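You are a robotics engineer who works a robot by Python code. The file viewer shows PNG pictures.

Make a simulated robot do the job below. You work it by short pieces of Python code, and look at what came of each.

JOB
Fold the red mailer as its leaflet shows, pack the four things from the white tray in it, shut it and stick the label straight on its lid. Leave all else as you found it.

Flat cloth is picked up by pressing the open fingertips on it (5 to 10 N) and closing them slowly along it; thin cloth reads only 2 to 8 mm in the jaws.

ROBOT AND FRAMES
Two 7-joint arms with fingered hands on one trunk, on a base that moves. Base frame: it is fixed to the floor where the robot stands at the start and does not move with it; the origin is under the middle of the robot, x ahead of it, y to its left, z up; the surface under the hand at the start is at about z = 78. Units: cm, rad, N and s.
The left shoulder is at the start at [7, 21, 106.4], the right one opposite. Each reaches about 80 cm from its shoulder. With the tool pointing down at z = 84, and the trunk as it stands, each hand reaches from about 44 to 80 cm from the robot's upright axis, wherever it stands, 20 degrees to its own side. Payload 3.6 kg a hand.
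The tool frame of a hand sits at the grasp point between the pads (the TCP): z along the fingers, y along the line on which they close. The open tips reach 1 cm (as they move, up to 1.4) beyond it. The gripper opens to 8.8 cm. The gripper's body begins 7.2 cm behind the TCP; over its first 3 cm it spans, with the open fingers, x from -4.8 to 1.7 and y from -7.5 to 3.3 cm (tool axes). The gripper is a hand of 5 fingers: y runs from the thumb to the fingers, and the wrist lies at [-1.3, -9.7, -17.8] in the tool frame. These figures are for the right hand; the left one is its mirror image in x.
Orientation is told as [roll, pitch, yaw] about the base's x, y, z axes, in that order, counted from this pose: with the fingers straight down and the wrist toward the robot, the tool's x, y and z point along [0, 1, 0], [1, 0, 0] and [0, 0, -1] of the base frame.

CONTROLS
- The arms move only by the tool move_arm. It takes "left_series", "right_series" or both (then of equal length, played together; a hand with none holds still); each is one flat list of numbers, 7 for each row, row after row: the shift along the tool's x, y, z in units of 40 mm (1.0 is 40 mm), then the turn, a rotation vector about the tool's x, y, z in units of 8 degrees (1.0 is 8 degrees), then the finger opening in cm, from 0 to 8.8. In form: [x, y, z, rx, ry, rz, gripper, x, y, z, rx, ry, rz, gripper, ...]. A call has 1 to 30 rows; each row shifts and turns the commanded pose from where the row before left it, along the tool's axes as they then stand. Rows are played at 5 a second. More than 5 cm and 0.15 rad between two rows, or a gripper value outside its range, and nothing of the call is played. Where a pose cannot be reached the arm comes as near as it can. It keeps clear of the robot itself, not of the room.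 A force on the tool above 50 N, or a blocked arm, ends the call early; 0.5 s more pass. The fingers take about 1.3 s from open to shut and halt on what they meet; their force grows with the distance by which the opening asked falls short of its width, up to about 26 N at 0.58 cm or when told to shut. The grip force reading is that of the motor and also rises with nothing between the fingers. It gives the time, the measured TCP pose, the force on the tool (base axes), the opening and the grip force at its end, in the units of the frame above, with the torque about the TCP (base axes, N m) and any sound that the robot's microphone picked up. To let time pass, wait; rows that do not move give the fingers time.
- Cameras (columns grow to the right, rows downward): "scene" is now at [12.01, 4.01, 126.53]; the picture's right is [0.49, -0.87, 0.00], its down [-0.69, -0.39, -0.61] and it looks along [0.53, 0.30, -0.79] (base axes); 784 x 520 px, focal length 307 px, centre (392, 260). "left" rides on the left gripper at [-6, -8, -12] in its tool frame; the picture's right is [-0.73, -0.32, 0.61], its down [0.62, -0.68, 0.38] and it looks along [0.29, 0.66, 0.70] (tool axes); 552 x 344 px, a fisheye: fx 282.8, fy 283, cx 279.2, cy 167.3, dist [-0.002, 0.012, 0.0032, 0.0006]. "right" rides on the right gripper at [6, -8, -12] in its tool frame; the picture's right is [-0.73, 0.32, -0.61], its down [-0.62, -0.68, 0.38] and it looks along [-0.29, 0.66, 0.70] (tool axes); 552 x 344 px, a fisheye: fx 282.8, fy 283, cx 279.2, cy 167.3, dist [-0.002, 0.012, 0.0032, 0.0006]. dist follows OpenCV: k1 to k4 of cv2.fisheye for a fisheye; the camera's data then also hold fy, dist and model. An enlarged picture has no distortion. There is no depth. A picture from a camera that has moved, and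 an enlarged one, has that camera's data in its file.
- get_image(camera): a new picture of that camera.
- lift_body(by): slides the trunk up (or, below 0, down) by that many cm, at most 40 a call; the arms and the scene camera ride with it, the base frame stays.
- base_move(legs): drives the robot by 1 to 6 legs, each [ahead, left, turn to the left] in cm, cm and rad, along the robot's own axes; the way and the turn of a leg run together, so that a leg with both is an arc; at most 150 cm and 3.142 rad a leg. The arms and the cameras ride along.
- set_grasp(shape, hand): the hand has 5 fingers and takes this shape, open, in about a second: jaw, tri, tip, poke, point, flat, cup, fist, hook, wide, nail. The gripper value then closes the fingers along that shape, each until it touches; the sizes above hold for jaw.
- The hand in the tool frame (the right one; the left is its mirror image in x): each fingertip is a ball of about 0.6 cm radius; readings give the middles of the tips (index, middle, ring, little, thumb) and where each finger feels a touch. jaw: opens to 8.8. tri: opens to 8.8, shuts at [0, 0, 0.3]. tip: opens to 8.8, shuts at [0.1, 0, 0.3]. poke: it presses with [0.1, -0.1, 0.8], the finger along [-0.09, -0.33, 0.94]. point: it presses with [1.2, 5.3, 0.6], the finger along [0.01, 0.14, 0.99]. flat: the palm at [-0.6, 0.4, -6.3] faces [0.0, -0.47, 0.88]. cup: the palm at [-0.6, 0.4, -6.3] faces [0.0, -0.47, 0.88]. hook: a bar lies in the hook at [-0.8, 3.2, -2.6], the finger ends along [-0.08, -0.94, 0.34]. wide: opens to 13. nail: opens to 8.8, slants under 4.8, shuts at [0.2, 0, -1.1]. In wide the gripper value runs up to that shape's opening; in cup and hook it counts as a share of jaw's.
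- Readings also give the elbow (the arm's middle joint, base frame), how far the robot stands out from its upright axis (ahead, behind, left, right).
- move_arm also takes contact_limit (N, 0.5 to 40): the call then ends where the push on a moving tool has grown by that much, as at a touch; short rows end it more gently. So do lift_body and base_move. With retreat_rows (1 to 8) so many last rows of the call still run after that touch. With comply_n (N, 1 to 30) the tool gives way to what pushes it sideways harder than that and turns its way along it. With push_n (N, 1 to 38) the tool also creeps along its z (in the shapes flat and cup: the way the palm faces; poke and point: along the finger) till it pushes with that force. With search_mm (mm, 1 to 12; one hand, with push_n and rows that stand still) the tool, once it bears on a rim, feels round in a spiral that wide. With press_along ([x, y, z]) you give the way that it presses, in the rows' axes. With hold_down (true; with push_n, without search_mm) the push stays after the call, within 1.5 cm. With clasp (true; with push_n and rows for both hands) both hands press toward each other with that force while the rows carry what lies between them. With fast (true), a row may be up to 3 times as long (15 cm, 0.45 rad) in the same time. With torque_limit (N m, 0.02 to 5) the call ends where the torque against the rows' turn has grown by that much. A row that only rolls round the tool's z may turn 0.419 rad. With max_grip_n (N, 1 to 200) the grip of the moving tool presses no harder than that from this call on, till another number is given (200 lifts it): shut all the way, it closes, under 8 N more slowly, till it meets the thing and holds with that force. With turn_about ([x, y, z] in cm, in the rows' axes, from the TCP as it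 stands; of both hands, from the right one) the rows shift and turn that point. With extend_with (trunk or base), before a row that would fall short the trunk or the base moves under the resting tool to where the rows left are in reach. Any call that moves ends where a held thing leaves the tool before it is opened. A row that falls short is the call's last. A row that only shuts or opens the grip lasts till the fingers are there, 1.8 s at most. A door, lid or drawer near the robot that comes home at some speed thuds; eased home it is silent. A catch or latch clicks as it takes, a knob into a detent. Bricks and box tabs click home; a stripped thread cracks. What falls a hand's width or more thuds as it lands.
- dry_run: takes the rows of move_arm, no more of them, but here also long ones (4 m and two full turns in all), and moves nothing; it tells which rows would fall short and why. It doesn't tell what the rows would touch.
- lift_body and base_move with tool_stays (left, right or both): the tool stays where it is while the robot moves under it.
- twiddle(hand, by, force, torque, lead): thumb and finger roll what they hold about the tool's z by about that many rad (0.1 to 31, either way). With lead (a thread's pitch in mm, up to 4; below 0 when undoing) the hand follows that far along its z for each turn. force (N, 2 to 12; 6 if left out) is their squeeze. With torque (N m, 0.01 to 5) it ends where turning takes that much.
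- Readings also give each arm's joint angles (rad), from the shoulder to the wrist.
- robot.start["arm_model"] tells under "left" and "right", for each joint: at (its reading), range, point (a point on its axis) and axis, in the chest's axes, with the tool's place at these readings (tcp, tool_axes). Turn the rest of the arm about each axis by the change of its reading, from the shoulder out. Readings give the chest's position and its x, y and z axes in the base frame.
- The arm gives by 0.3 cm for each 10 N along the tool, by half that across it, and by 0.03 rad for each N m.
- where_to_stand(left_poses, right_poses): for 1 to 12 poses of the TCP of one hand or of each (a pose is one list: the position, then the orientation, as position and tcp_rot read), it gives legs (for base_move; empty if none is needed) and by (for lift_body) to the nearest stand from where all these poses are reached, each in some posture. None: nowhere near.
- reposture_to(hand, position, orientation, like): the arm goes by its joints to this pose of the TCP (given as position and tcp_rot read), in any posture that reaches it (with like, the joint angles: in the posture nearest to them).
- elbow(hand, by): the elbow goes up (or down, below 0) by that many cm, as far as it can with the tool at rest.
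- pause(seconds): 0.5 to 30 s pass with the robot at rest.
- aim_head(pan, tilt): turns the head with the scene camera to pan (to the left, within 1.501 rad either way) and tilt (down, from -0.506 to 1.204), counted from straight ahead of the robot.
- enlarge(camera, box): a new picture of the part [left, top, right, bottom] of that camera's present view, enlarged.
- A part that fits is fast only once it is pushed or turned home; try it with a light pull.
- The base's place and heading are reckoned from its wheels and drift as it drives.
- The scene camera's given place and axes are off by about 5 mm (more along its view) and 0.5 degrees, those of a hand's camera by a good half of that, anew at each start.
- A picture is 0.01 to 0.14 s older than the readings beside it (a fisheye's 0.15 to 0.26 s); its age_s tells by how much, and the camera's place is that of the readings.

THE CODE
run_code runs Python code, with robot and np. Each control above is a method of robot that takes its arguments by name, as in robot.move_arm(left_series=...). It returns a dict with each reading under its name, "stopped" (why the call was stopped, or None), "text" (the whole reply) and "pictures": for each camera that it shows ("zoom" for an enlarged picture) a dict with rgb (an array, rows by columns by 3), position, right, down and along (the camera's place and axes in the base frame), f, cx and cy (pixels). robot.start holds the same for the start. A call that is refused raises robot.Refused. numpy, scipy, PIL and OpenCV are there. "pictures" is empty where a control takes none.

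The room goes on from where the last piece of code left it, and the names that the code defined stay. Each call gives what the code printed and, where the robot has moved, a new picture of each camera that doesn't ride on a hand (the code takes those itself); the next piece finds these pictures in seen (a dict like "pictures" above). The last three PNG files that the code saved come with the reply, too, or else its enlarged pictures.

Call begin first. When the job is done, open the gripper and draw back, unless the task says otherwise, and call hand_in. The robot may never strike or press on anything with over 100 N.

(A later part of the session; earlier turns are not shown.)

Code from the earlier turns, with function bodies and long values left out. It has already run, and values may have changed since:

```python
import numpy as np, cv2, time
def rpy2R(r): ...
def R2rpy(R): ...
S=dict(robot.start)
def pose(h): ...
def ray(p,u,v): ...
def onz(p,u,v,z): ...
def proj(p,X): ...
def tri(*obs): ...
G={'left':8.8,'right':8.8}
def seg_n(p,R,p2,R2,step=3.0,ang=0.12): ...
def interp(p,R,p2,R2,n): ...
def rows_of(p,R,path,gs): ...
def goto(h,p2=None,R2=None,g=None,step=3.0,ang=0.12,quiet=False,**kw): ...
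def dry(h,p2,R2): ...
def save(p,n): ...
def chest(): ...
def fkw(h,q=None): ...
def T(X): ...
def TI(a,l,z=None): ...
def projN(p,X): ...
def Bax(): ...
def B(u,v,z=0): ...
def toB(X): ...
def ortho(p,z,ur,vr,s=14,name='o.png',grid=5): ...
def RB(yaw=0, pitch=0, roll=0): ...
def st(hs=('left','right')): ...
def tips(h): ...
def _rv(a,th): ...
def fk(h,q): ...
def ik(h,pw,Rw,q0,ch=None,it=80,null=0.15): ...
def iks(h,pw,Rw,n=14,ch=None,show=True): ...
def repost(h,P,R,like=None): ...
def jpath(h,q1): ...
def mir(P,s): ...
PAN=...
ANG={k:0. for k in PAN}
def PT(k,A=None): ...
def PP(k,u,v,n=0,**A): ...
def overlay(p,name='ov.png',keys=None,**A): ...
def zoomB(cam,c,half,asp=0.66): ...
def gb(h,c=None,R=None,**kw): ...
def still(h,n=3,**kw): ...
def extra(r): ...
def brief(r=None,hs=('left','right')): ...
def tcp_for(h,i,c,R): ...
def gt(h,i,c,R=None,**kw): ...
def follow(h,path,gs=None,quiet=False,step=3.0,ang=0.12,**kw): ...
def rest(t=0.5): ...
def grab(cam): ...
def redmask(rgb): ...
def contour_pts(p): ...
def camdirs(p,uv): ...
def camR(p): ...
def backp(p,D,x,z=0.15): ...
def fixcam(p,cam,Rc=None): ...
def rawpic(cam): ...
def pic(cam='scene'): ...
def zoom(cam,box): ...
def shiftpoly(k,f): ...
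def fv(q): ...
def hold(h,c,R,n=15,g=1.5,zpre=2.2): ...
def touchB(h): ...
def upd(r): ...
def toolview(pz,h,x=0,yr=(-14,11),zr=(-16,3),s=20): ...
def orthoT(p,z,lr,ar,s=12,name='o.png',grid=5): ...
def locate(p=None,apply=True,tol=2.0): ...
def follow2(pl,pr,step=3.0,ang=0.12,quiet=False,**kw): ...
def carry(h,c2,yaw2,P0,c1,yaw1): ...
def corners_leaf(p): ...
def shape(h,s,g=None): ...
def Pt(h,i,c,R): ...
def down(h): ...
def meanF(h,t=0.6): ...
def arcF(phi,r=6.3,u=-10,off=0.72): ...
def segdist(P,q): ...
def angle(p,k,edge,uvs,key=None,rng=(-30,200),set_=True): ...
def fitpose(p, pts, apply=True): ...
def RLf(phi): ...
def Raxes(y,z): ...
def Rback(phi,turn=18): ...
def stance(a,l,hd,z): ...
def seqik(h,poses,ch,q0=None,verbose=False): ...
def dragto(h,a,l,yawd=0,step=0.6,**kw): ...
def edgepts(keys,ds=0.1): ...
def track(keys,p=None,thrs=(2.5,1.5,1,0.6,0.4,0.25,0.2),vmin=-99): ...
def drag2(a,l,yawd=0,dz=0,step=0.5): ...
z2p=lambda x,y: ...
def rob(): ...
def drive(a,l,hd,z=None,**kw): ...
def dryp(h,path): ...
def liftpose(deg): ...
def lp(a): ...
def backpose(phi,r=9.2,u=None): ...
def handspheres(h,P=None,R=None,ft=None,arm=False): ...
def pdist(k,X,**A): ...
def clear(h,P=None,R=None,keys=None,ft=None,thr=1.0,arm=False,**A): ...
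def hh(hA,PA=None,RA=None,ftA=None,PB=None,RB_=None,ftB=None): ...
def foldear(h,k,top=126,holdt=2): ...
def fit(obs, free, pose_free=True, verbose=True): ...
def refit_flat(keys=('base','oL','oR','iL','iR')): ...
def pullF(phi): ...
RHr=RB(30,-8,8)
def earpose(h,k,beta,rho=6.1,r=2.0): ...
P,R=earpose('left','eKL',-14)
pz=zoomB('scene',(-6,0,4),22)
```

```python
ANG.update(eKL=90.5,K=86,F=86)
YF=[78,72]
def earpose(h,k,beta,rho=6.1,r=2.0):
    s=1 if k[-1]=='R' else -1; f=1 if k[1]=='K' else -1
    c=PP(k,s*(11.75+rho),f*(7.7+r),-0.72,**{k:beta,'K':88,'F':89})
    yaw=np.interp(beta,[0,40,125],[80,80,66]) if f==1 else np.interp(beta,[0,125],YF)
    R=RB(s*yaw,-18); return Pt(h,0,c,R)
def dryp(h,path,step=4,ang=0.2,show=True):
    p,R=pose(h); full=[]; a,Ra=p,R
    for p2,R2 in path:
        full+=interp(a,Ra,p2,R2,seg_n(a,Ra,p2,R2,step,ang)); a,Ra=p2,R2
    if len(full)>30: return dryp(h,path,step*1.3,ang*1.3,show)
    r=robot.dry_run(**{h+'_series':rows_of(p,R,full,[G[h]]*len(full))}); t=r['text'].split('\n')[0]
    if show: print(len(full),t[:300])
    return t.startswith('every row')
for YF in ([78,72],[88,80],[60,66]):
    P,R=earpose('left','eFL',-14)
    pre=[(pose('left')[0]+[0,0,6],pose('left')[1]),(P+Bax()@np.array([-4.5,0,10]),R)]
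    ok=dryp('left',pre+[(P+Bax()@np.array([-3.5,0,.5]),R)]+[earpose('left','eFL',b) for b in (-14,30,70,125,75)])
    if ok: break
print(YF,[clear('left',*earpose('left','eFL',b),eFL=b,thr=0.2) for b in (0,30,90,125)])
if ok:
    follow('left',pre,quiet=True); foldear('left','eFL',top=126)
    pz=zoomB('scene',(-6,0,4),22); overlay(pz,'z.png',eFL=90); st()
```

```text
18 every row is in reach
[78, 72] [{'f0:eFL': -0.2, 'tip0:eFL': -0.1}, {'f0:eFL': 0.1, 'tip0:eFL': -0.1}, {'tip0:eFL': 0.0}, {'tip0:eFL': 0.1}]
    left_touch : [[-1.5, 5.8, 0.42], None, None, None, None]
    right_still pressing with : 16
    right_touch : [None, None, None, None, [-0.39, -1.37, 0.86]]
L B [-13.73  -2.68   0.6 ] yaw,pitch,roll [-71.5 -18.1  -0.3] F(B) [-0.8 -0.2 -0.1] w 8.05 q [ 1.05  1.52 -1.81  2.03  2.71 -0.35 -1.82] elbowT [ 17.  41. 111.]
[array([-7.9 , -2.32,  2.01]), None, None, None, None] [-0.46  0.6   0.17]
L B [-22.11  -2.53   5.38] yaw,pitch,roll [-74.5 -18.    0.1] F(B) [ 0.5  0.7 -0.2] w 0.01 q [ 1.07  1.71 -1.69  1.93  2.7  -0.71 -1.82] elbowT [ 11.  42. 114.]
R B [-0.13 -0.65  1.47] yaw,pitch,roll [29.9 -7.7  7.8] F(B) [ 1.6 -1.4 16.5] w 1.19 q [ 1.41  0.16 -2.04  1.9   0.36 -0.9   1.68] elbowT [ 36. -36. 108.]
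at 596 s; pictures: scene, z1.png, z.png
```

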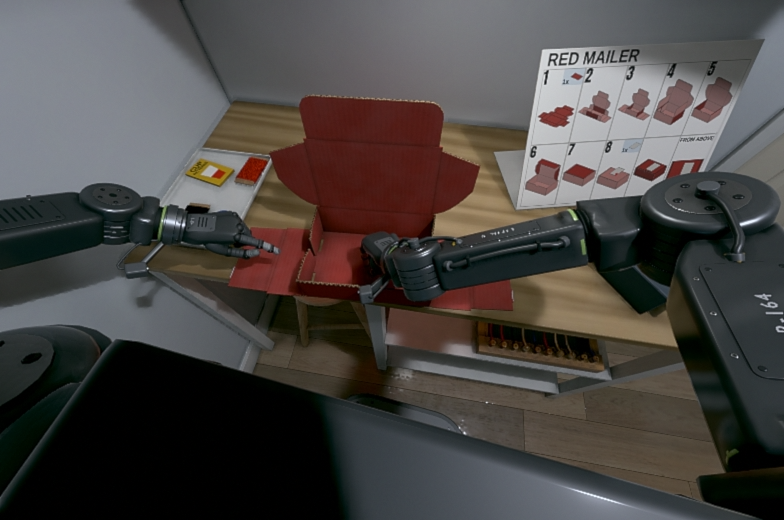

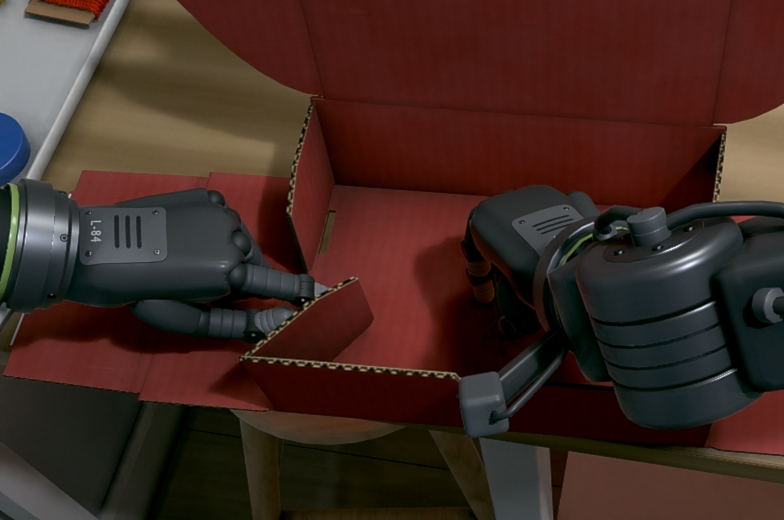

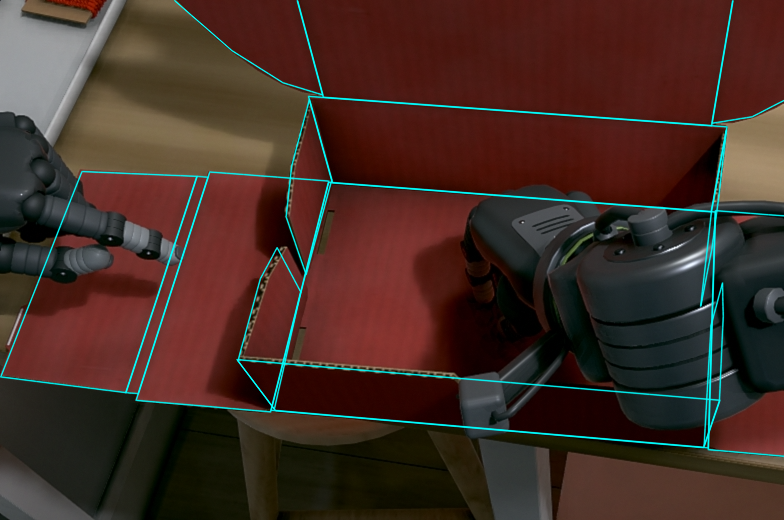

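```python
ANG.update(eFL=94)
P,R=pose('right'); goto('right',P+[0,0,1.5],quiet=True)
print(clear('right',B(3.5,0,1.3),RHr,thr=1.2,keys=[k for k in PAN if k!='base']))
hold('right',(3.5,0),RHr,16,g=1.2,zpre=2.6)
gb('left',(-28,-8,12),RB(-55,-22),quiet=True)
shape('left','nail',4.6); rest(); refit_flat()
def sidehook(h,th,v,yaw,r=14.65,pitch=None):
    s=1 if h=='right' else -1; k='i'+('R' if s>0 else 'L'); o='o'+k[1]
    c=PP(k,s*(12+r),v,-0.75,**{o:th}); pitch=np.interp(th,[0,30,90],[-25,-22,-5]) if pitch is None else pitch
    return Pt(h,4,c,RB(s*yaw,pitch))
plan=[(0,-6.4,30),(5,-6.3,32),(10,-6.2,40),(15,-5.8,55),(20,-5,68),(30,-3.5,75),(45,-2.5,78),(60,-2,78),(75,-2,78),(90,-2,78)]
for th,v,yaw in plan:
    P,R=sidehook('left',th,v,yaw); print(th,clear('left',P,R,oL=th,thr=0.5),hh('left',P,R))
P,R=sidehook('left',0,-6.4,30); P=P+[0,0,-0.25]; pre=P+Bax()@np.array([-0.5,-2.8,0])
dryp('left',[(pre+[0,0,5],R),(pre,R),(P,R)]+[sidehook('left',*q) for q in plan[1:]])
print(T(P+R@np.array(S['left_fingertips'][4])))
```

```text
{'tip0:table': 0.6, 'tip1:table': 0.4, 'tip2:table': 0.6, 'tip4:table': 0.2}
   STOP: stopped in row 9 (right hand): the force on the tool changed by as much as was asked; the commanded pose now lies on the row's line, as far along as t
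R B [3.63 0.09 1.4 ] yaw,pitch,roll [29.9 -8.   8. ] F(B) [0.4 0.3 1.3] w 1.2 q [ 1.42  0.28 -2.05  1.96  0.32 -0.85  1.65] elbowT [ 35. -40. 108.]
    left_mean force : [0.03, -0.08, 0.12]
    right_mean force : [-0.22, -4.5, 14.07]
    right_still pressing with : 16
    right_touch : [None, None, None, None, [-0.48, -1.32, 0.88]]
R B [ 3.52 -0.05  1.51] yaw,pitch,roll [29.9 -7.7  8.1] F(B) [ 5.1 -2.  17.3] w 1.13 q [ 1.41  0.28 -2.05  1.95  0.33 -0.84  1.65] elbowT [ 36. -39. 108.]
track n 852 rms 0.06 T [42.73  0.4 ] yaw 4.0
0 {'th:iL': -0.7, 'tip4:iL': 0.0} (23.8, 'f0', 'f0')
5 {'th:iL': -0.7, 'tip4:iL': 0.0} (23.7, 'f0', 'f0')
10 {'th:iL': -0.7, 'tip4:iL': 0.0} (23.1, 'f0', 'f0')
15 {'th:iL': -0.6, 'tip4:iL': 0.0} (22.2, 'f0', 'f0')
20 {'th:iL': -0.5, 'tip4:iL': 0.0} (21.5, 'f0', 'f0')
30 {'th:iL': -0.3, 'tip4:iL': 0.0} (20.5, 'f0', 'f0')
45 {'th:iL': -0.1, 'tip4:iL': 0.0} (18.5, 'f0', 'f0')
60 {'th:iL': 0.1, 'tip4:iL': 0.0} (16.3, 'f0', 'f0')
75 {'th:iL': 0.3, 'tip4:iL': 0.0} (13.7, 'f0', 'f0')
90 {'th:iL': 0.5, 'tip4:iL': 0.0} (10.7, 'f0', 'f0')
17 left hand would fall short: row 5, 6 (row 5: joint 3, 5 at its end (1 is at the shoulder); short by 2.5 cm and 0.0 rad; another posture of the arm reaches the last pose; with extend_with the robot looks for a place from which the rows are in reach)
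[34.48 26.54 77.1 ]
at 606 s; pictures: scene, 672_zoom.png
```

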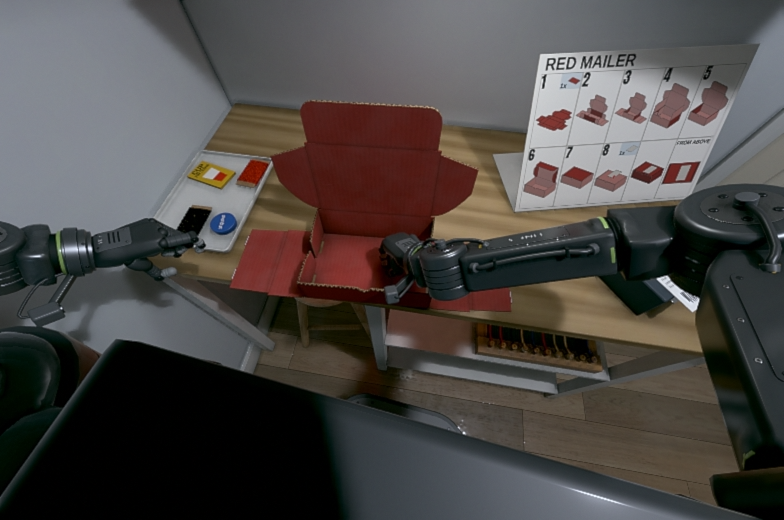

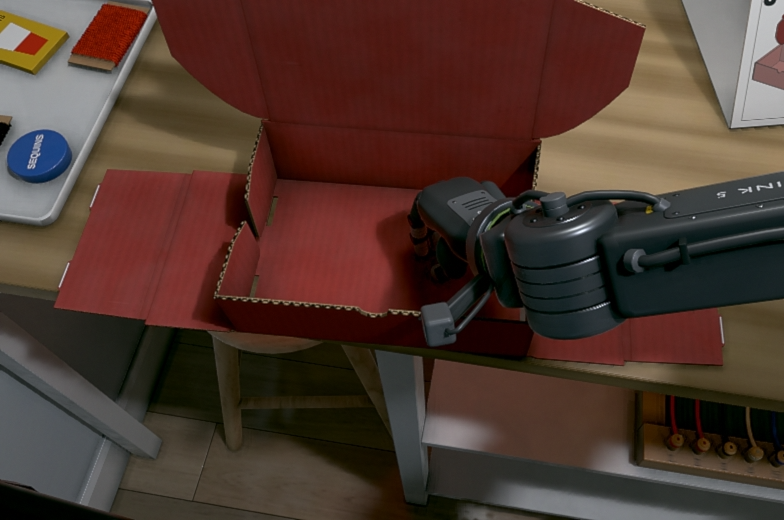

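```python
st()
seq=[(pre+[0,0,6],R),(pre,R),(P,R)]+[sidehook('left',*q) for q in plan[1::2]]
for q,m,el,i in iks('left',*seq[0],n=20):
    print('from',q); seqik('left',seq,chest(),q,True)
```

```text
L B [-28.15  -8.    12.09] yaw,pitch,roll [-54.9 -22.2  -0.1] F(B) [ 0.5  0.1 -0.8] w 4.64 q [ 1.41  2.17 -1.92  2.1   2.65 -0.74 -1.67] elbowT [ -2.  39. 116.]
R B [3.54 0.07 1.42] yaw,pitch,roll [30.  -7.7  7.9] F(B) [ 4.1  0.2 14.8] w 1.28 q [ 1.4   0.27 -2.05  1.93  0.32 -0.84  1.64] elbowT [ 36. -39. 108.]
    [ 1.83  2.33 -2.42  2.23  2.06 -0.27 -1.19] margin 0.14 elbowT [ -6.  36. 107.] (cur)
    [-0.73  0.27  0.82  2.23 -1.65  1.02  2.21] margin 0.28 elbowT [-7. 23. 92.] 
    [-0.72  0.26  0.82  2.23  1.49 -1.03 -0.93] margin 0.28 elbowT [-6. 23. 92.] 
    [ 1.48  2.11 -2.3   2.23 -2.52 -0.17 -2.77] margin 0.23 elbowT [ -1.  40. 114.] 
    [ 1.67  2.22 -2.38  2.23 -0.45  0.15  1.39] margin 0.18 elbowT [ -4.  38. 111.] 
    [ 2.63  1.1   2.21  2.23 -1.5  -1.    2.85] margin 0.15 elbowT [ 20.  39. 124.] 
    [ 2.62  1.1   2.22  2.23  1.64  1.01 -0.29] margin 0.28 elbowT [ 20.  39. 124.] 
from [ 1.83  2.33 -2.42  2.23  2.06 -0.27 -1.19]
   [ 1.83  2.33 -2.42  2.23  2.06 -0.27 -1.18] 0.0 0.14 [ -6.  36. 107.]
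   [ 1.82  2.17 -2.57  2.1   2.86 -0.17 -2.21] 9.25 0.0 [ -2.  38. 108.]
   [ 1.85  2.07 -2.57  2.08  2.86 -0.11 -2.33] 16.25 0.0 [  1.  40. 109.]
   [ 1.84  2.06 -2.57  2.09  2.86 -0.13 -2.14] 7.91 0.0 [  1.  40. 109.]
   [ 1.95  2.02 -2.53  1.98  2.48 -0.58 -1.66] 0.0 0.04 [  3.  40. 108.]
   [ 1.7   1.76 -2.25  1.89  2.64 -0.82 -1.79] 0.0 0.22 [ 10.  42. 112.]
   [ 1.44  1.69 -1.78  2.09  2.29 -0.77 -1.27] 0.0 0.42 [ 12.  42. 114.]
   [ 1.32  1.5  -1.53  2.26  1.84 -0.78 -0.64] 0.0 0.26 [ 18.  41. 114.]
from [-0.73  0.27  0.82  2.23 -1.65  1.02  2.21]
   [-0.73  0.27  0.82  2.23 -1.65  1.02  2.21] 0.0 0.28 [-7. 23. 92.]
   [-0.7   0.24  0.71  2.07 -1.63  0.95  2.01] 0.0 0.44 [-6. 22. 91.]
   [-0.64  0.29  0.66  2.04 -1.68  0.91  2.09] 0.0 0.47 [-4. 23. 90.]
   [-0.65  0.34  0.67  2.07 -1.67  0.94  2.12] 0.0 0.44 [-4. 24. 91.]
   [-0.71  0.68  0.61  1.98 -1.3   1.05  1.9 ] 0.0 0.37 [-1. 33. 96.]
   [-0.68  1.04  0.49  1.89 -1.02  1.12  1.73] 0.0 0.29 [  6.  39. 102.]
   [-0.61  1.25  0.46  2.09 -1.14  1.02  2.08] 0.0 0.39 [ 10.  41. 106.]
   [-0.49  1.92  0.1   2.26 -0.92  0.46  2.23] 0.0 0.26 [ 20.  39. 123.]
from [-0.72  0.26  0.82  2.23  1.49 -1.03 -0.93]
   [-0.72  0.26  0.82  2.23  1.49 -1.03 -0.93] 0.0 0.28 [-6. 23. 92.]
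   [-0.69  0.22  0.72  2.07  1.5  -0.97 -1.13] 0.0 0.44 [-6. 21. 90.]
   [-0.62  0.28  0.67  2.04  1.45 -0.94 -1.06] 0.0 0.47 [-4. 22. 90.]
   [-0.64  0.32  0.68  2.07  1.46 -0.96 -1.02] 0.0 0.44 [-4. 24. 90.]
   [-0.67  0.63  0.62  1.98  1.79 -1.1  -1.23] 0.0 0.31 [-1. 32. 95.]
   [-0.61  0.97  0.49  1.89  2.05 -1.19 -1.36] 0.0 0.22 [  5.  38. 100.]
   [-0.52  1.19  0.42  2.09  1.94 -1.09 -1.03] 0.0 0.32 [ 10.  40. 104.]
   [-0.58  1.79  0.26  2.26  2.03 -0.58 -0.76] 0.0 0.26 [ 19.  40. 119.]
from [ 1.48  2.11 -2.3   2.23 -2.52 -0.17 -2.77]
   [ 1.48  2.11 -2.3   2.23 -2.52 -0.17 -2.77] 0.0 0.23 [ -1.  40. 114.]
   [ 1.66  2.02 -2.57  2.08 -2.34 -0.26 -3.  ] 1.84 0.0 [  1.  40. 111.]
   [ 1.72  1.94 -2.57  2.05 -2.28 -0.23 -3.  ] 2.46 0.0 [  4.  41. 111.]
   [ 1.71  1.95 -2.57  2.07 -2.3  -0.2  -3.  ] 0.05 0.0 [  3.  41. 111.]
   [ 0.34  1.77 -1.32  1.98 -2.6  -0.55 -2.67] 0.0 0.26 [ 12.  42. 118.]
   [-0.54  2.02 -0.5   1.89 -2.62 -0.82 -2.64] 0.0 0.24 [ 21.  38. 124.]
   [-0.47  2.27 -0.41  2.09 -2.56 -0.65 -2.51] 0.0 0.3 [ 23.  34. 130.]
   [-0.51  2.43 -0.16  2.26 -2.49 -0.36 -2.34] 0.0 0.13 [ 26.  30. 133.]
from [ 1.67  2.22 -2.38  2.23 -0.45  0.15  1.39]
   [ 1.63  2.19 -2.37  2.23 -0.22  0.14  1.17] 0.0 0.2 [ -3.  38. 112.]
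   [ 0.88  1.75 -2.08  2.07  1.42  0.6  -0.33] 0.0 0.44 [ 10.  42. 115.]
   [ 0.63  1.69 -1.77  2.04  1.5   0.58 -0.34] 0.0 0.47 [ 12.  42. 115.]
   [ 0.49  1.74 -1.61  2.07  1.45  0.55 -0.28] 0.0 0.44 [ 12.  42. 117.]
   [ 0.32  1.78 -1.31  1.98  0.55  0.55  0.46] 0.0 0.54 [ 13.  42. 118.]
   [ 0.15  1.76 -0.92  1.89 -0.05  0.74  0.98] 0.0 0.62 [ 14.  41. 118.]
   [-0.    1.83 -0.53  2.09 -0.42  0.6   1.51] 0.0 0.42 [ 15.  41. 121.]
   [-0.47  2.06  0.01  2.26 -0.62  0.35  1.97] 0.0 0.26 [ 22.  37. 126.]
from [ 2.63  1.1   2.21  2.23 -1.5  -1.    2.85]
   [ 2.63  1.1   2.21  2.23 -1.5  -1.    2.85] 0.0 0.15 [ 20.  39. 124.]
   [ 2.65  1.37  2.26  2.07 -1.57 -0.85  2.79] 0.0 0.22 [ 16.  41. 117.]
   [ 2.71  1.4   2.32  2.04 -1.55 -0.74  2.8 ] 0.0 0.21 [ 16.  41. 117.]
   [ 2.69  1.33  2.33  2.07 -1.57 -0.75  2.84] 0.0 0.16 [ 17.  41. 119.]
   [ 1.95  0.66  2.53  1.99 -1.58 -1.41  3.  ] 1.04 0.0 [ 34.  29. 121.]
   [ 2.02  0.49  2.48  1.94 -1.81 -1.41  3.  ] 3.63 0.0 [ 36.  25. 124.]
   [ 2.21  0.16  2.45  2.12 -1.77 -1.41  3.  ] 8.72 0.0 [ 36.  15. 131.]
   [ 2.24 -0.16  2.56  2.37 -1.44 -1.28  3.  ] 8.13 0.0 [ 35.   5. 132.]
from [ 2.62  1.1   2.22  2.23  1.64  1.01 -0.29]
   [ 2.62  1.1   2.22  2.23  1.64  1.01 -0.29] 0.0 0.28 [ 20.  39. 124.]
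   [ 2.66  1.37  2.26  2.07  1.58  0.85 -0.36] 0.0 0.31 [ 16.  41. 117.]
   [ 2.71  1.4   2.32  2.04  1.59  0.74 -0.35] 0.0 0.25 [ 16.  41. 117.]
   [ 2.69  1.33  2.33  2.07  1.57  0.75 -0.3 ] 0.0 0.24 [ 17.  41. 119.]
   [2.65 1.22 2.43 1.98 0.98 0.74 0.14] 0.0 0.13 [ 19.  40. 121.]
   [2.8  1.25 2.56 1.89 0.28 0.76 0.71] 0.0 0.0 [ 18.  40. 122.]
   [ 2.97  1.3   2.57  2.11 -0.47  0.57  1.55] 15.14 0.0 [ 16.  41. 121.]
   [ 2.97  1.37  2.57  2.39 -1.37  0.57  2.6 ] 30.85 0.0 [ 16.  41. 119.]
at 606 s; pictures: none, as the robot has not moved
```

```python
r=upd(robot.elbow(hand='left',by=-20)); brief(r,('left',))
path=[(pre+[0,0,5],R),(pre,R),(P,R)]+[sidehook('left',*q) for q in plan[1:]]
dryp('left',path)
```

```text
right_still pressing with : 16
    right_touch : [None, None, None, None, [-0.47, -1.46, 0.87]]
L B [-28.12  -7.92  12.14] yaw,pitch,roll [-54.9 -22.2  -0.1] F(B) [ 0.4 -0.   0.7] w 4.64 q [ 2.4   2.55 -2.14  2.1   1.9  -1.37 -1.08] elbowT [-3. 32. 96.]
17 left hand would fall short: row 5, 6 (row 5: joint 2, 3 at its end (1 is at the shoulder); short by 1.6 cm and 0.0 rad; another posture of the arm reaches the last pose; with extend_with the robot looks for a place from which the rows are in reach)
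at 607 s; pictures: scene
```

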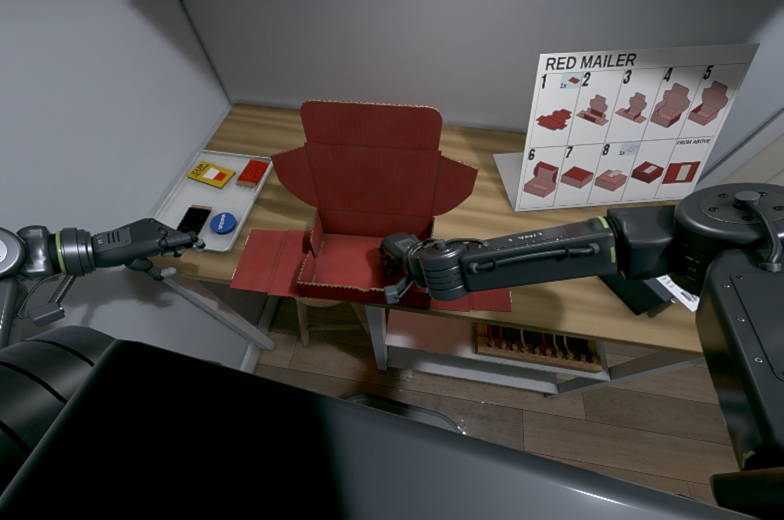

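```python
Pq,Rq=B(-27,-9,12),RB(-35,-24)
q,e,m,el=ik('left',Pq,Rq,[-0.72,0.26,0.82,2.23,1.49,-1.03,-0.93]); print(q,e,m); jpath('left',q)
```

```text
[-0.81  0.36  1.04  2.32  1.69 -1.16 -0.86] 1.9459014222361976e-14 0.19384806463537663
  tcpT [33. 28. 90.] elbT [-3. 32. 96.] wristT [ 24.  41. 103.]
  tcpT [32. 35. 97.] elbT [ -3.  38. 107.] wristT [ 25.  42. 115.]
  tcpT [ 37.  34. 102.] elbT [  3.  41. 115.] wristT [ 31.  36. 122.]
  tcpT [ 42.  25. 103.] elbT [ 11.  42. 117.] wristT [ 37.  28. 123.]
  tcpT [ 45.  16. 102.] elbT [ 18.  41. 113.] wristT [ 40.  22. 120.]
  tcpT [ 44.   9. 100.] elbT [ 20.  38. 105.] wristT [ 40.  21. 116.]
  tcpT [43.  9. 99.] elbT [15. 35. 96.] wristT [ 38.  24. 111.]
  tcpT [41. 15. 95.] elbT [ 5. 31. 92.] wristT [ 31.  30. 105.]
  tcpT [32. 27. 90.] elbT [-8. 26. 94.] wristT [ 19.  36. 102.]
at 607 s; pictures: none, as the robot has not moved
```

```python
repost('left',Pq,Rq,q)
ok=dryp('left',path)
if ok:
    follow('left',path[:1],quiet=True); r=follow('left',path[1:2],contact_limit=3,quiet=True)
    r=follow('left',path[2:3],contact_limit=2.5,step=0.4); print(tips('left')[4]); rest()
    overlay(zoomB('left',(-25,-6,0),6),'z.png',keys=['iL','oL'])
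```

```text
target q [-0.81  0.36  1.04  2.32  1.69 -1.16 -0.86] 0.0 0.19 [-7.57 25.95 94.41]
    right_still pressing with : 16
    right_touch : [None, None, None, None, [-0.43, -1.33, 0.92]]
L B [-26.96  -8.96  12.04] yaw,pitch,roll [-34.9 -24.2  -0.1] F(B) [ 1.   0.1 -0.4] w 4.64 q [-0.8   0.35  1.04  2.32  1.69 -1.16 -0.87] elbowT [-7. 26. 94.]
17 every row is in reach
    right_still pressing with : 16
    right_touch : [None, None, None, None, [-0.42, -1.39, 0.91]]
L B [-24.91  -3.84  -0.51] yaw,pitch,roll [-30.2 -25.2   0.2] F(B) [0.6 0.  0.5] w 4.64 q [-0.62  0.25  0.68  2.05  1.44 -0.96 -1.08] elbowT [-4. 22. 90.]
[-26.56  -6.53  -0.78]
at 620 s; pictures: scene, z.png
```

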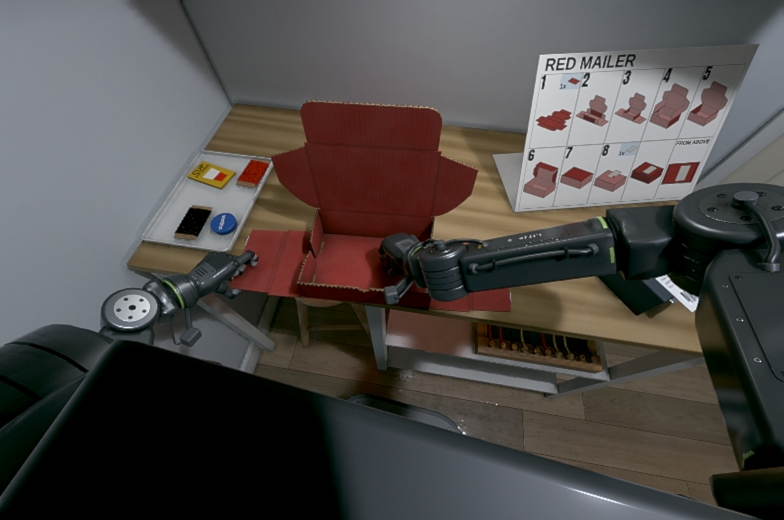

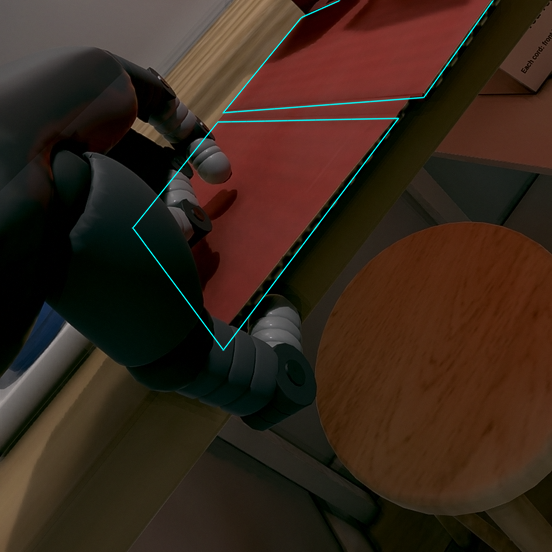

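```python
plan=[(2,-6.25,30),(5,-6.05,32),(10,-5.9,40),(15,-5.6,52),(20,-5,64),(25,-4.3,70),(30,-3.5,75)]
r=follow('left',[sidehook('left',*q,r=14.5) for q in plan],contact_limit=5,step=1); print(touchB('left'),meanF('left'))
overlay(zoomB('scene',(-12,0,4),24),'z.png',oL=30);
```

```text
left_touch : [None, None, None, None, [-0.06, -2.46, -1.4]]
    right_still pressing with : 16
    right_touch : [None, None, None, None, [-0.42, -1.38, 0.93]]
L B [-21.92  -2.63   6.92] yaw,pitch,roll [-74.9 -22.   -0.3] F(B) [-1.4  0.5 -0.2] w 4.46 q [-0.61  0.96  0.5   1.91  2.03 -1.2  -1.35] elbowT [  5.  37. 100.]
[None, None, None, None, array([-24.62,  -3.41,   7.3 ])] [-1.18  0.17 -0.77]
at 625 s; pictures: scene, z.png
```

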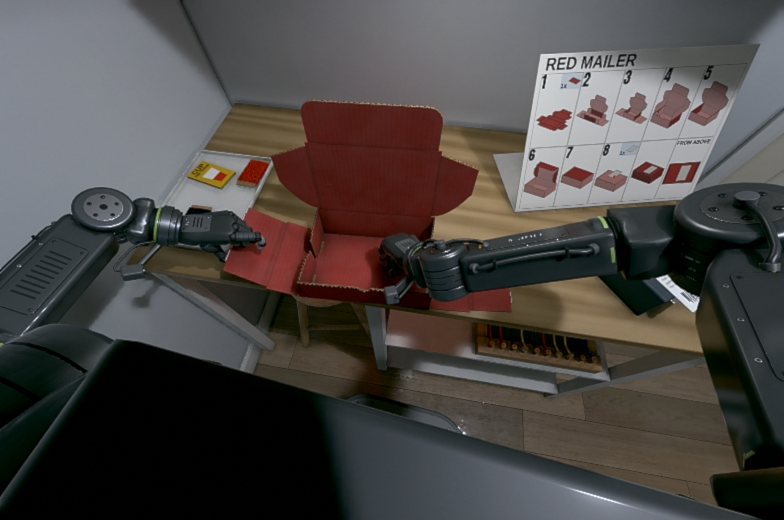

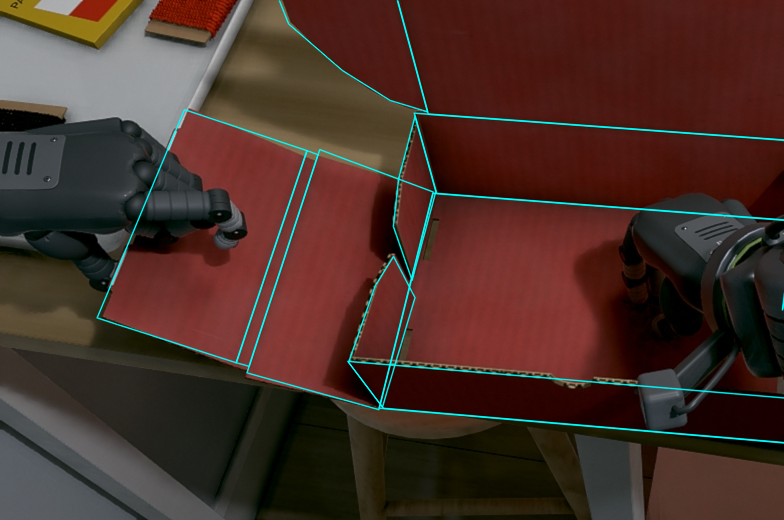

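```python
plan=[(a,np.interp(a,[30,60],[-3.5,-1.5]),77) for a in np.arange(35,91,5)]
r=follow('left',[sidehook('left',*q,r=14.2) for q in plan],contact_limit=5,step=1.5); print(touchB('left'),meanF('left',2))
overlay(zoomB('scene',(-10,0,7),24),'z.png',oL=90); save(pic('right'),'r.png')
```

```text
left_touch : [None, None, None, None, [-0.18, -2.4, -1.03]]
    right_still pressing with : 16
    right_touch : [None, None, None, None, [-0.38, -1.39, 0.92]]
L B [-9.74 -0.75 13.2 ] yaw,pitch,roll [-77.3  -4.9   0. ] F(B) [-0.4 -0.6  0. ] w 4.53 q [ 0.18  1.35 -0.31  2.25  1.68 -0.97 -0.57] elbowT [ 17.  40. 108.]
[None, None, None, None, array([-12.12,  -1.47,  14.02])] [-0.59  0.27 -0.13]
at 634 s; pictures: scene, z.png, r.png
```

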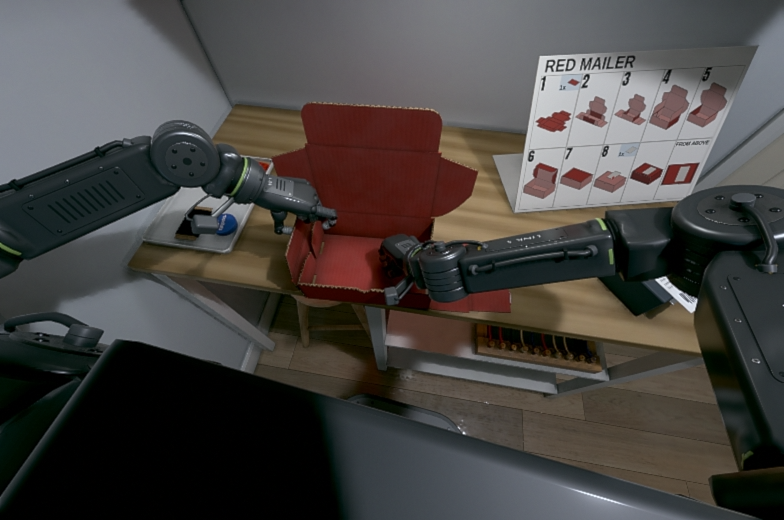

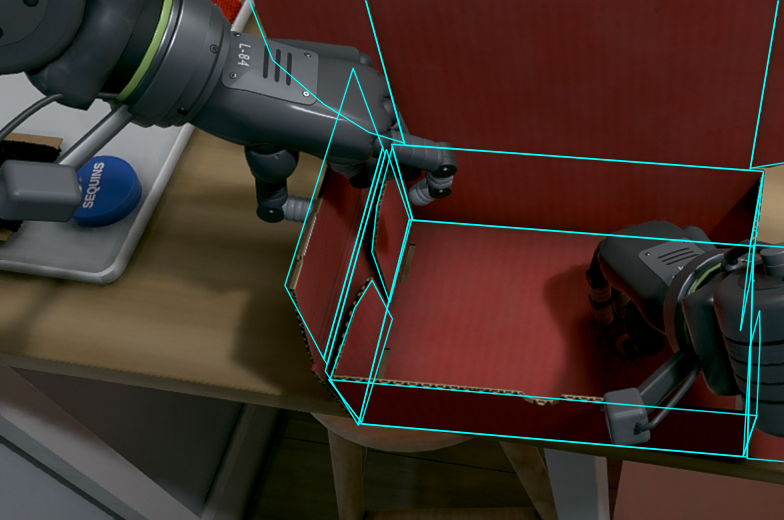

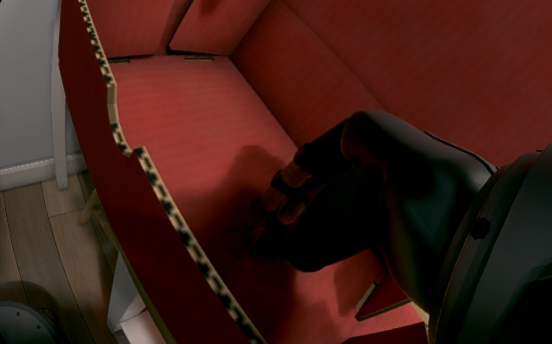

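```python
def rollpt(n,psi,d,v,off=0.75,o=91,split=0.5):
    s=1 if n=='R' else -1
    return PP('i'+n,s*(20.25+d),v,-off,**{'o'+n:o,'s'+n:psi*split,'i'+n:psi*(1-split)})
def thumbroll(h,psi):
    n=h[0].upper(); s=1 if n=='R' else -1; return Pt(h,4,rollpt(n,psi,6.0,-1.5),RB(s*77,-5))
print(hh('left',*thumbroll('left',55)))
for a,b in ((5,25),(30,55)):
    r=follow('left',[thumbroll('left',x) for x in np.arange(a,b+1,5)],contact_limit=7,step=1.5,quiet=True); print(touchB('left'),meanF('left',1))
    if r['stopped']: break
pz=zoomB('scene',(-10,-3,7),13); overlay(pz,'z.png',oL=91,sL=27,iL=28,keys=['oL','sL','iL']); save(pz,'z0.png')
```

```text
(4.5, 'tip0', 'f0')
[None, None, None, None, array([-9.23, -1.94, 13.42])] [-1.26  0.07  0.46]
[None, None, None, None, array([-6.37, -1.1 , 11.76])] [-1.25  0.05  1.08]
at 639 s; pictures: scene, z.png, z0.png
```

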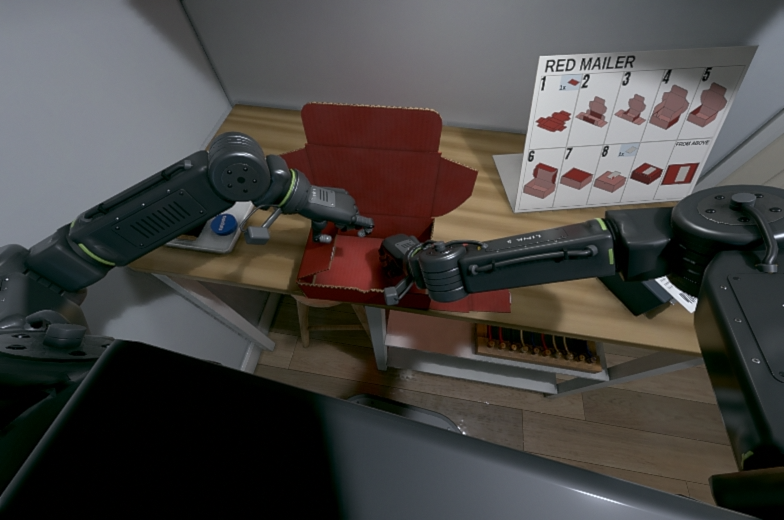

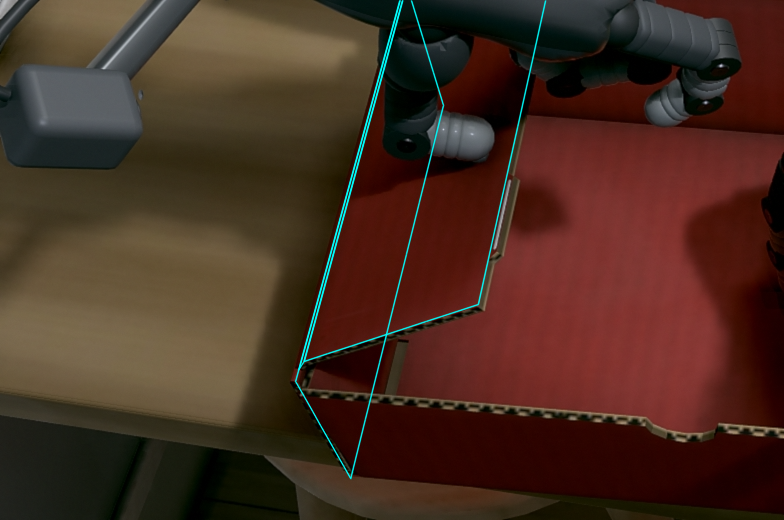

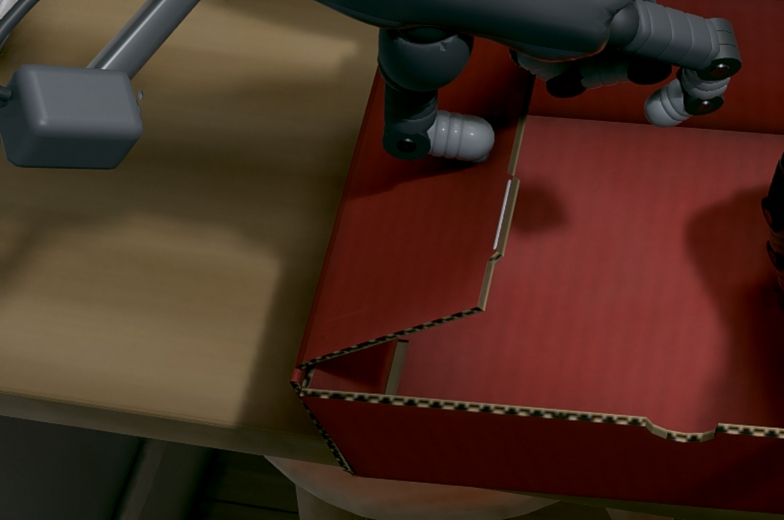

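```python
follow('left',[thumbroll('left',x) for x in (40,25,10)]+[sidehook('left',a,-1.5,77,r=14.0) for a in (90,82)],quiet=True); print(touchB('left'))
P,R=pose('left'); follow('left',[(P+Bax()@np.array([-1.5,0,3.5]),R),(P+Bax()@np.array([-10,-2,6]),R)],quiet=True)
shape('left','jaw',5); print(S['left_fingertips']); rest()
pz=zoomB('scene',(-12,-3,7),16); overlay(pz,'z.png',oL=65,sL=10,iL=10,keys=['oL','sL','iL','F','eFL','eKL']);
```

```text
[None, None, None, None, None]
[[-0.54, 3.04, 0.35], [0.85, 3.15, 0.43], [2.29, 3.09, 0.09], [3.63, 3.35, -1.01], [-0.07, -3.14, 0.3]]
at 646 s; pictures: scene, z.png
```

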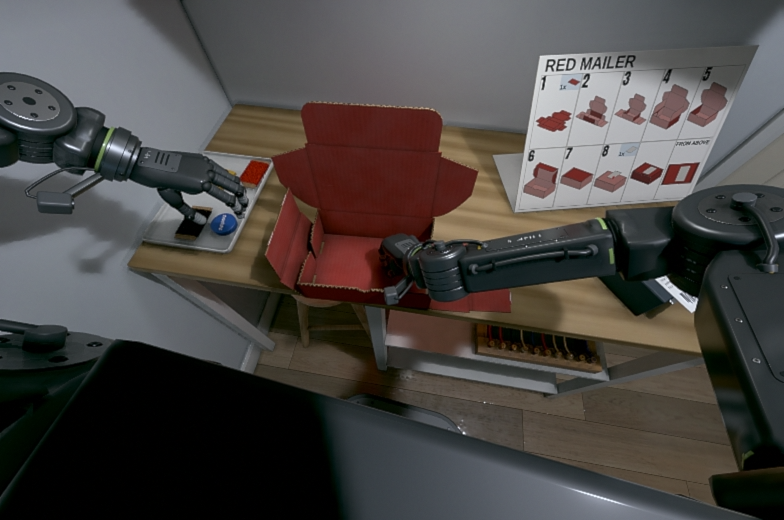

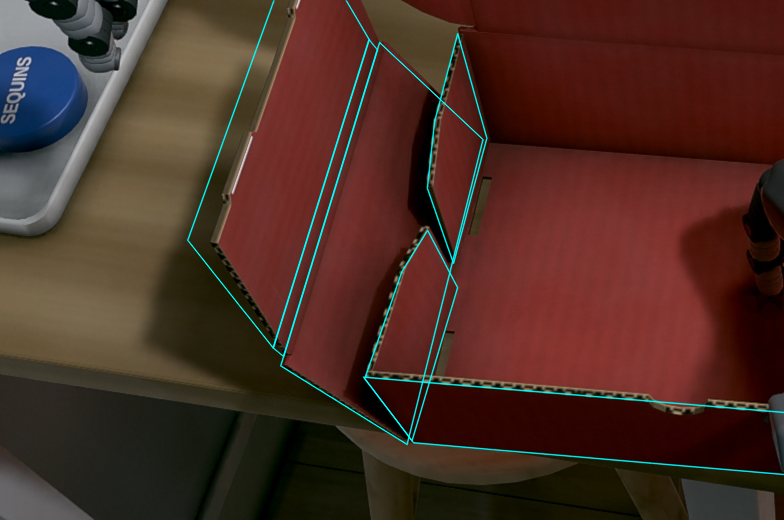

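```python
ANG.update(oL=67,sL=12,iL=12)
def jawft(g):
    y=g/2+0.62; return np.array([[0.53,y-0.08,0.35],[-0.87,y,0.42],[-2.3,y-.03,0.08],[-3.62,y+.2,-1.0],[0.03,-y,0.3]])
def jawpose(h,Pf,pitch,g,v0=-1.2,yaw=87):
    s=1 if h=='right' else -1; R=RB(s*yaw,pitch); t=jawft(g)[1]*[0,1,1]
    return (B(Pf[0],v0,Pf[2])-R@t,R)
def rollpose(h,psi,o=91):
    n=h[0].upper(); s=1 if n=='R' else -1
    Pf=rollpt(n,psi,np.interp(psi,[24,90,150,180],[5.4,5.0,4.8,4.6]),0,off=0.74,o=o)
    pitch=np.interp(psi,[24,60,90,120,150,168],[-22,-26,-24,-14,-5,0])
    g=(12.72-s*Pf[0])/np.cos(np.radians(pitch))-1.24
    if psi<90: g=5.9
    return jawpose(h,Pf,pitch,g),round(float(g),2)
for psi in (24,60,90,105,120,135,150,165,178):
    (P,R),g=rollpose('left',psi); ft=jawft(g)*[-1,1,1]
    print(psi,g,clear('left',P,R,ft=ft,oL=91,sL=psi/2,iL=psi/2,thr=0.3),hh('left',P,R,ft),clear('right',keys=['iL'],oL=91,sL=psi/2,iL=psi/2,thr=3))
seq=[rollpose('left',24,o=o) for o in (56,64,72,80,86,91)]+[rollpose('left',p) for p in (32,40,48,56,64,72,80,90)]
ok=dryp('left',[q for q,g in seq]+[rollpose('left',p)[0] for p in (120,150,178)])
```

```text
24 5.9 {'tip0:iL': 0.1, 'tip1:iL': 0.1} (12.5, 'tip1', 'f0') {'f0:table': 1.6, 'tip0:table': 0.8, 'f1:table': 1.5, 'tip1:table': 0.6, 'f2:table': 1.6, 'tip2:table': 0.8, 'f3:table': 2.4, 'tip3:table': 1.5, 'th:table': 1.5, 'tip4:table': 0.4}
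60 5.9 {'tip0:iL': 0.1, 'tip1:iL': 0.1} (9.2, 'tip1', 'f0') {'f0:table': 1.6, 'tip0:table': 0.8, 'f1:table': 1.5, 'tip1:table': 0.6, 'f2:table': 1.6, 'tip2:table': 0.8, 'f3:table': 2.4, 'tip3:table': 1.5, 'th:table': 1.5, 'tip4:table': 0.4}
90 5.73 {'tip0:iL': 0.1, 'tip1:iL': 0.0, 'tip4:oL': 0.1} (7.8, 'tip1', 'f0') {'f0:table': 1.6, 'tip0:table': 0.8, 'f1:table': 1.5, 'tip1:table': 0.6, 'f2:table': 1.6, 'tip2:table': 0.8, 'f3:table': 2.4, 'tip3:table': 1.5, 'th:table': 1.5, 'tip4:table': 0.4}
105 5.5 {'tip0:iL': 0.1, 'tip1:iL': 0.0, 'tip2:iL': 0.3, 'tip4:oL': 0.1} (7.6, 'f1', 'f0') {'f0:table': 1.6, 'tip0:table': 0.8, 'f1:table': 1.5, 'tip1:table': 0.6, 'f2:table': 1.6, 'tip2:table': 0.8, 'f3:table': 2.4, 'tip3:table': 1.5, 'th:table': 1.5, 'tip4:table': 0.4}
120 4.99 {'tip0:iL': 0.0, 'tip1:iL': 0.0, 'tip2:iL': 0.2, 'tip4:oL': 0.1} (7.3, 'f1', 'f0') {'f0:table': 1.6, 'tip0:table': 0.8, 'f1:table': 1.5, 'tip1:table': 0.6, 'f2:table': 1.6, 'tip2:table': 0.8, 'f3:table': 2.4, 'tip3:table': 1.5, 'th:table': 1.5, 'tip4:table': 0.4}
135 4.24 {'tip0:iL': 0.0, 'tip1:iL': 0.0, 'tip2:iL': 0.1, 'tip4:oL': 0.1} (7.3, 'f1', 'f0') {'f0:table': 1.6, 'tip0:table': 0.8, 'f1:table': 1.5, 'tip1:table': 0.6, 'f2:table': 1.6, 'tip2:table': 0.8, 'f3:table': 2.4, 'tip3:table': 1.5, 'th:table': 1.5, 'tip4:table': 0.4}
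150 3.28 {'tip0:iL': 0.0, 'tip1:iL': -0.0, 'tip2:iL': 0.0, 'tip4:oL': 0.1} (7.6, 'f1', 'f0') {'f0:table': 1.6, 'tip0:table': 0.8, 'f1:table': 1.5, 'tip1:table': 0.6, 'f2:table': 1.6, 'tip2:table': 0.8, 'f3:table': 2.4, 'tip3:table': 1.5, 'th:table': 1.5, 'tip4:table': 0.4}
165 2.16 {'tip0:iL': 0.0, 'tip1:iL': -0.0, 'tip2:iL': -0.0, 'tip4:oL': 0.0} (8.1, 'f1', 'f0') {'f0:table': 1.6, 'tip0:table': 0.8, 'f1:table': 1.5, 'tip1:table': 0.6, 'f2:table': 1.6, 'tip2:table': 0.8, 'f3:table': 2.4, 'tip3:table': 1.5, 'th:table': 1.5, 'tip4:table': 0.4}
178 1.13 {'tip0:eFL': 0.2, 'tip0:iL': -0.0, 'tip1:eFL': 0.3, 'tip1:iL': -0.0, 'tip2:iL': -0.1, 'f3:iL': 0.2, 'tip3:iL': 0.1, 'tip4:oL': 0.0} (8.9, 'f1', 'f0') {'f0:table': 1.6, 'tip0:table': 0.8, 'f1:table': 1.5, 'tip1:table': 0.6, 'f2:table': 1.6, 'tip2:table': 0.8, 'f3:table': 2.4, 'tip3:table': 1.5, 'th:table': 1.5, 'tip4:table': 0.4}
18 every row is in reach
at 646 s; pictures: scene
```

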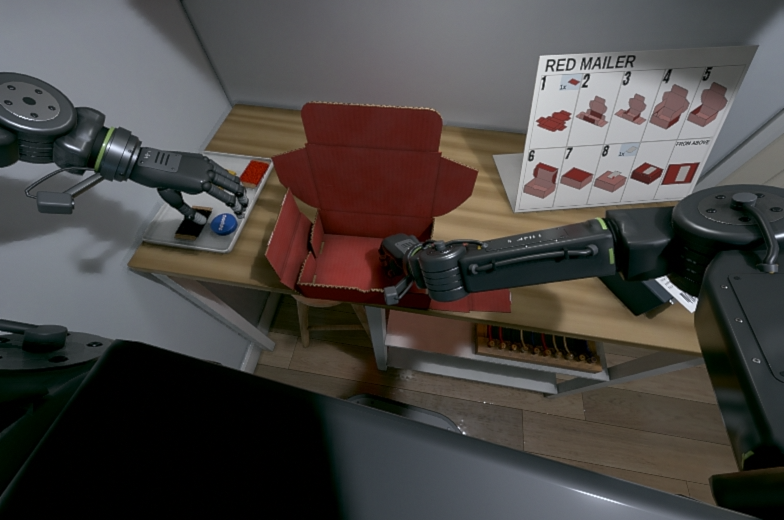

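```python
def run(h,seq,**kw): return follow(h,[q for q,g in seq],gs=[g for q,g in seq],**kw)
goto('left',g=5.8,max_grip_n=15,quiet=True)
seq=[(q,5.8) for q,g in seq]
run('left',seq[:1],quiet=True,contact_limit=3)
r=run('left',seq[1:],contact_limit=6); print(touchB('left'),meanF('left'))
save(zoomB('scene',(-10,-3,6),13),'z0.png')
if not r['stopped']:
    r=run('left',[(rollpose('left',98)[0],5.8)]+[rollpose('left',p) for p in (107,118,127,134,141)],contact_limit=6); print(touchB('left'),meanF('left'),S['left_finger_force'])
    pz=zoomB('scene',(-10,-3,5),13); overlay(pz,'z.png',oL=91,sL=70,iL=71,keys=['oL','sL','iL']); save(pic('right'),'r.png')
```

```text
left_touch : [None, [0.67, 3.48, 0.99], None, None, None]
    right_still pressing with : 16
    right_touch : [None, None, None, None, [-0.38, -1.44, 0.95]]
L B [-9.76 -1.44  8.07] yaw,pitch,roll [-87.3 -24.1   0.4] F(B) [-0.7 -0.7  1.5] w 6.17 q [ 0.53  1.45 -1.03  2.01  2.48 -0.69 -1.59] elbowT [ 17.  41. 110.]
[None, array([-6.22, -0.6 ,  8.59]), None, None, None] [-3.92 -0.14  0.71]
    left_touch : [[-0.51, 2.09, 0.62], [1.05, 2.35, 0.72], None, None, [0.0, -2.09, 0.25]]
    right_still pressing with : 16
    right_touch : [None, None, None, None, [-0.32, -1.39, 0.86]]
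L B [-10.13  -1.36   4.59] yaw,pitch,roll [-87.   -7.6  -0.1] F(B) [-1.4  0.4  3.8] w 3.97 q [ 0.66  1.37 -1.11  2.06  1.91 -0.73 -1.06] elbowT [ 19.  40. 109.]
[array([-7.96, -1.75,  4.25]), array([-7.77, -0.18,  4.18]), None, None, array([-12.17,  -1.46,   4.07])] [-2.91 -0.59  2.78] 1.1
at 661 s; pictures: scene, z0.png, z.png, r.png
```

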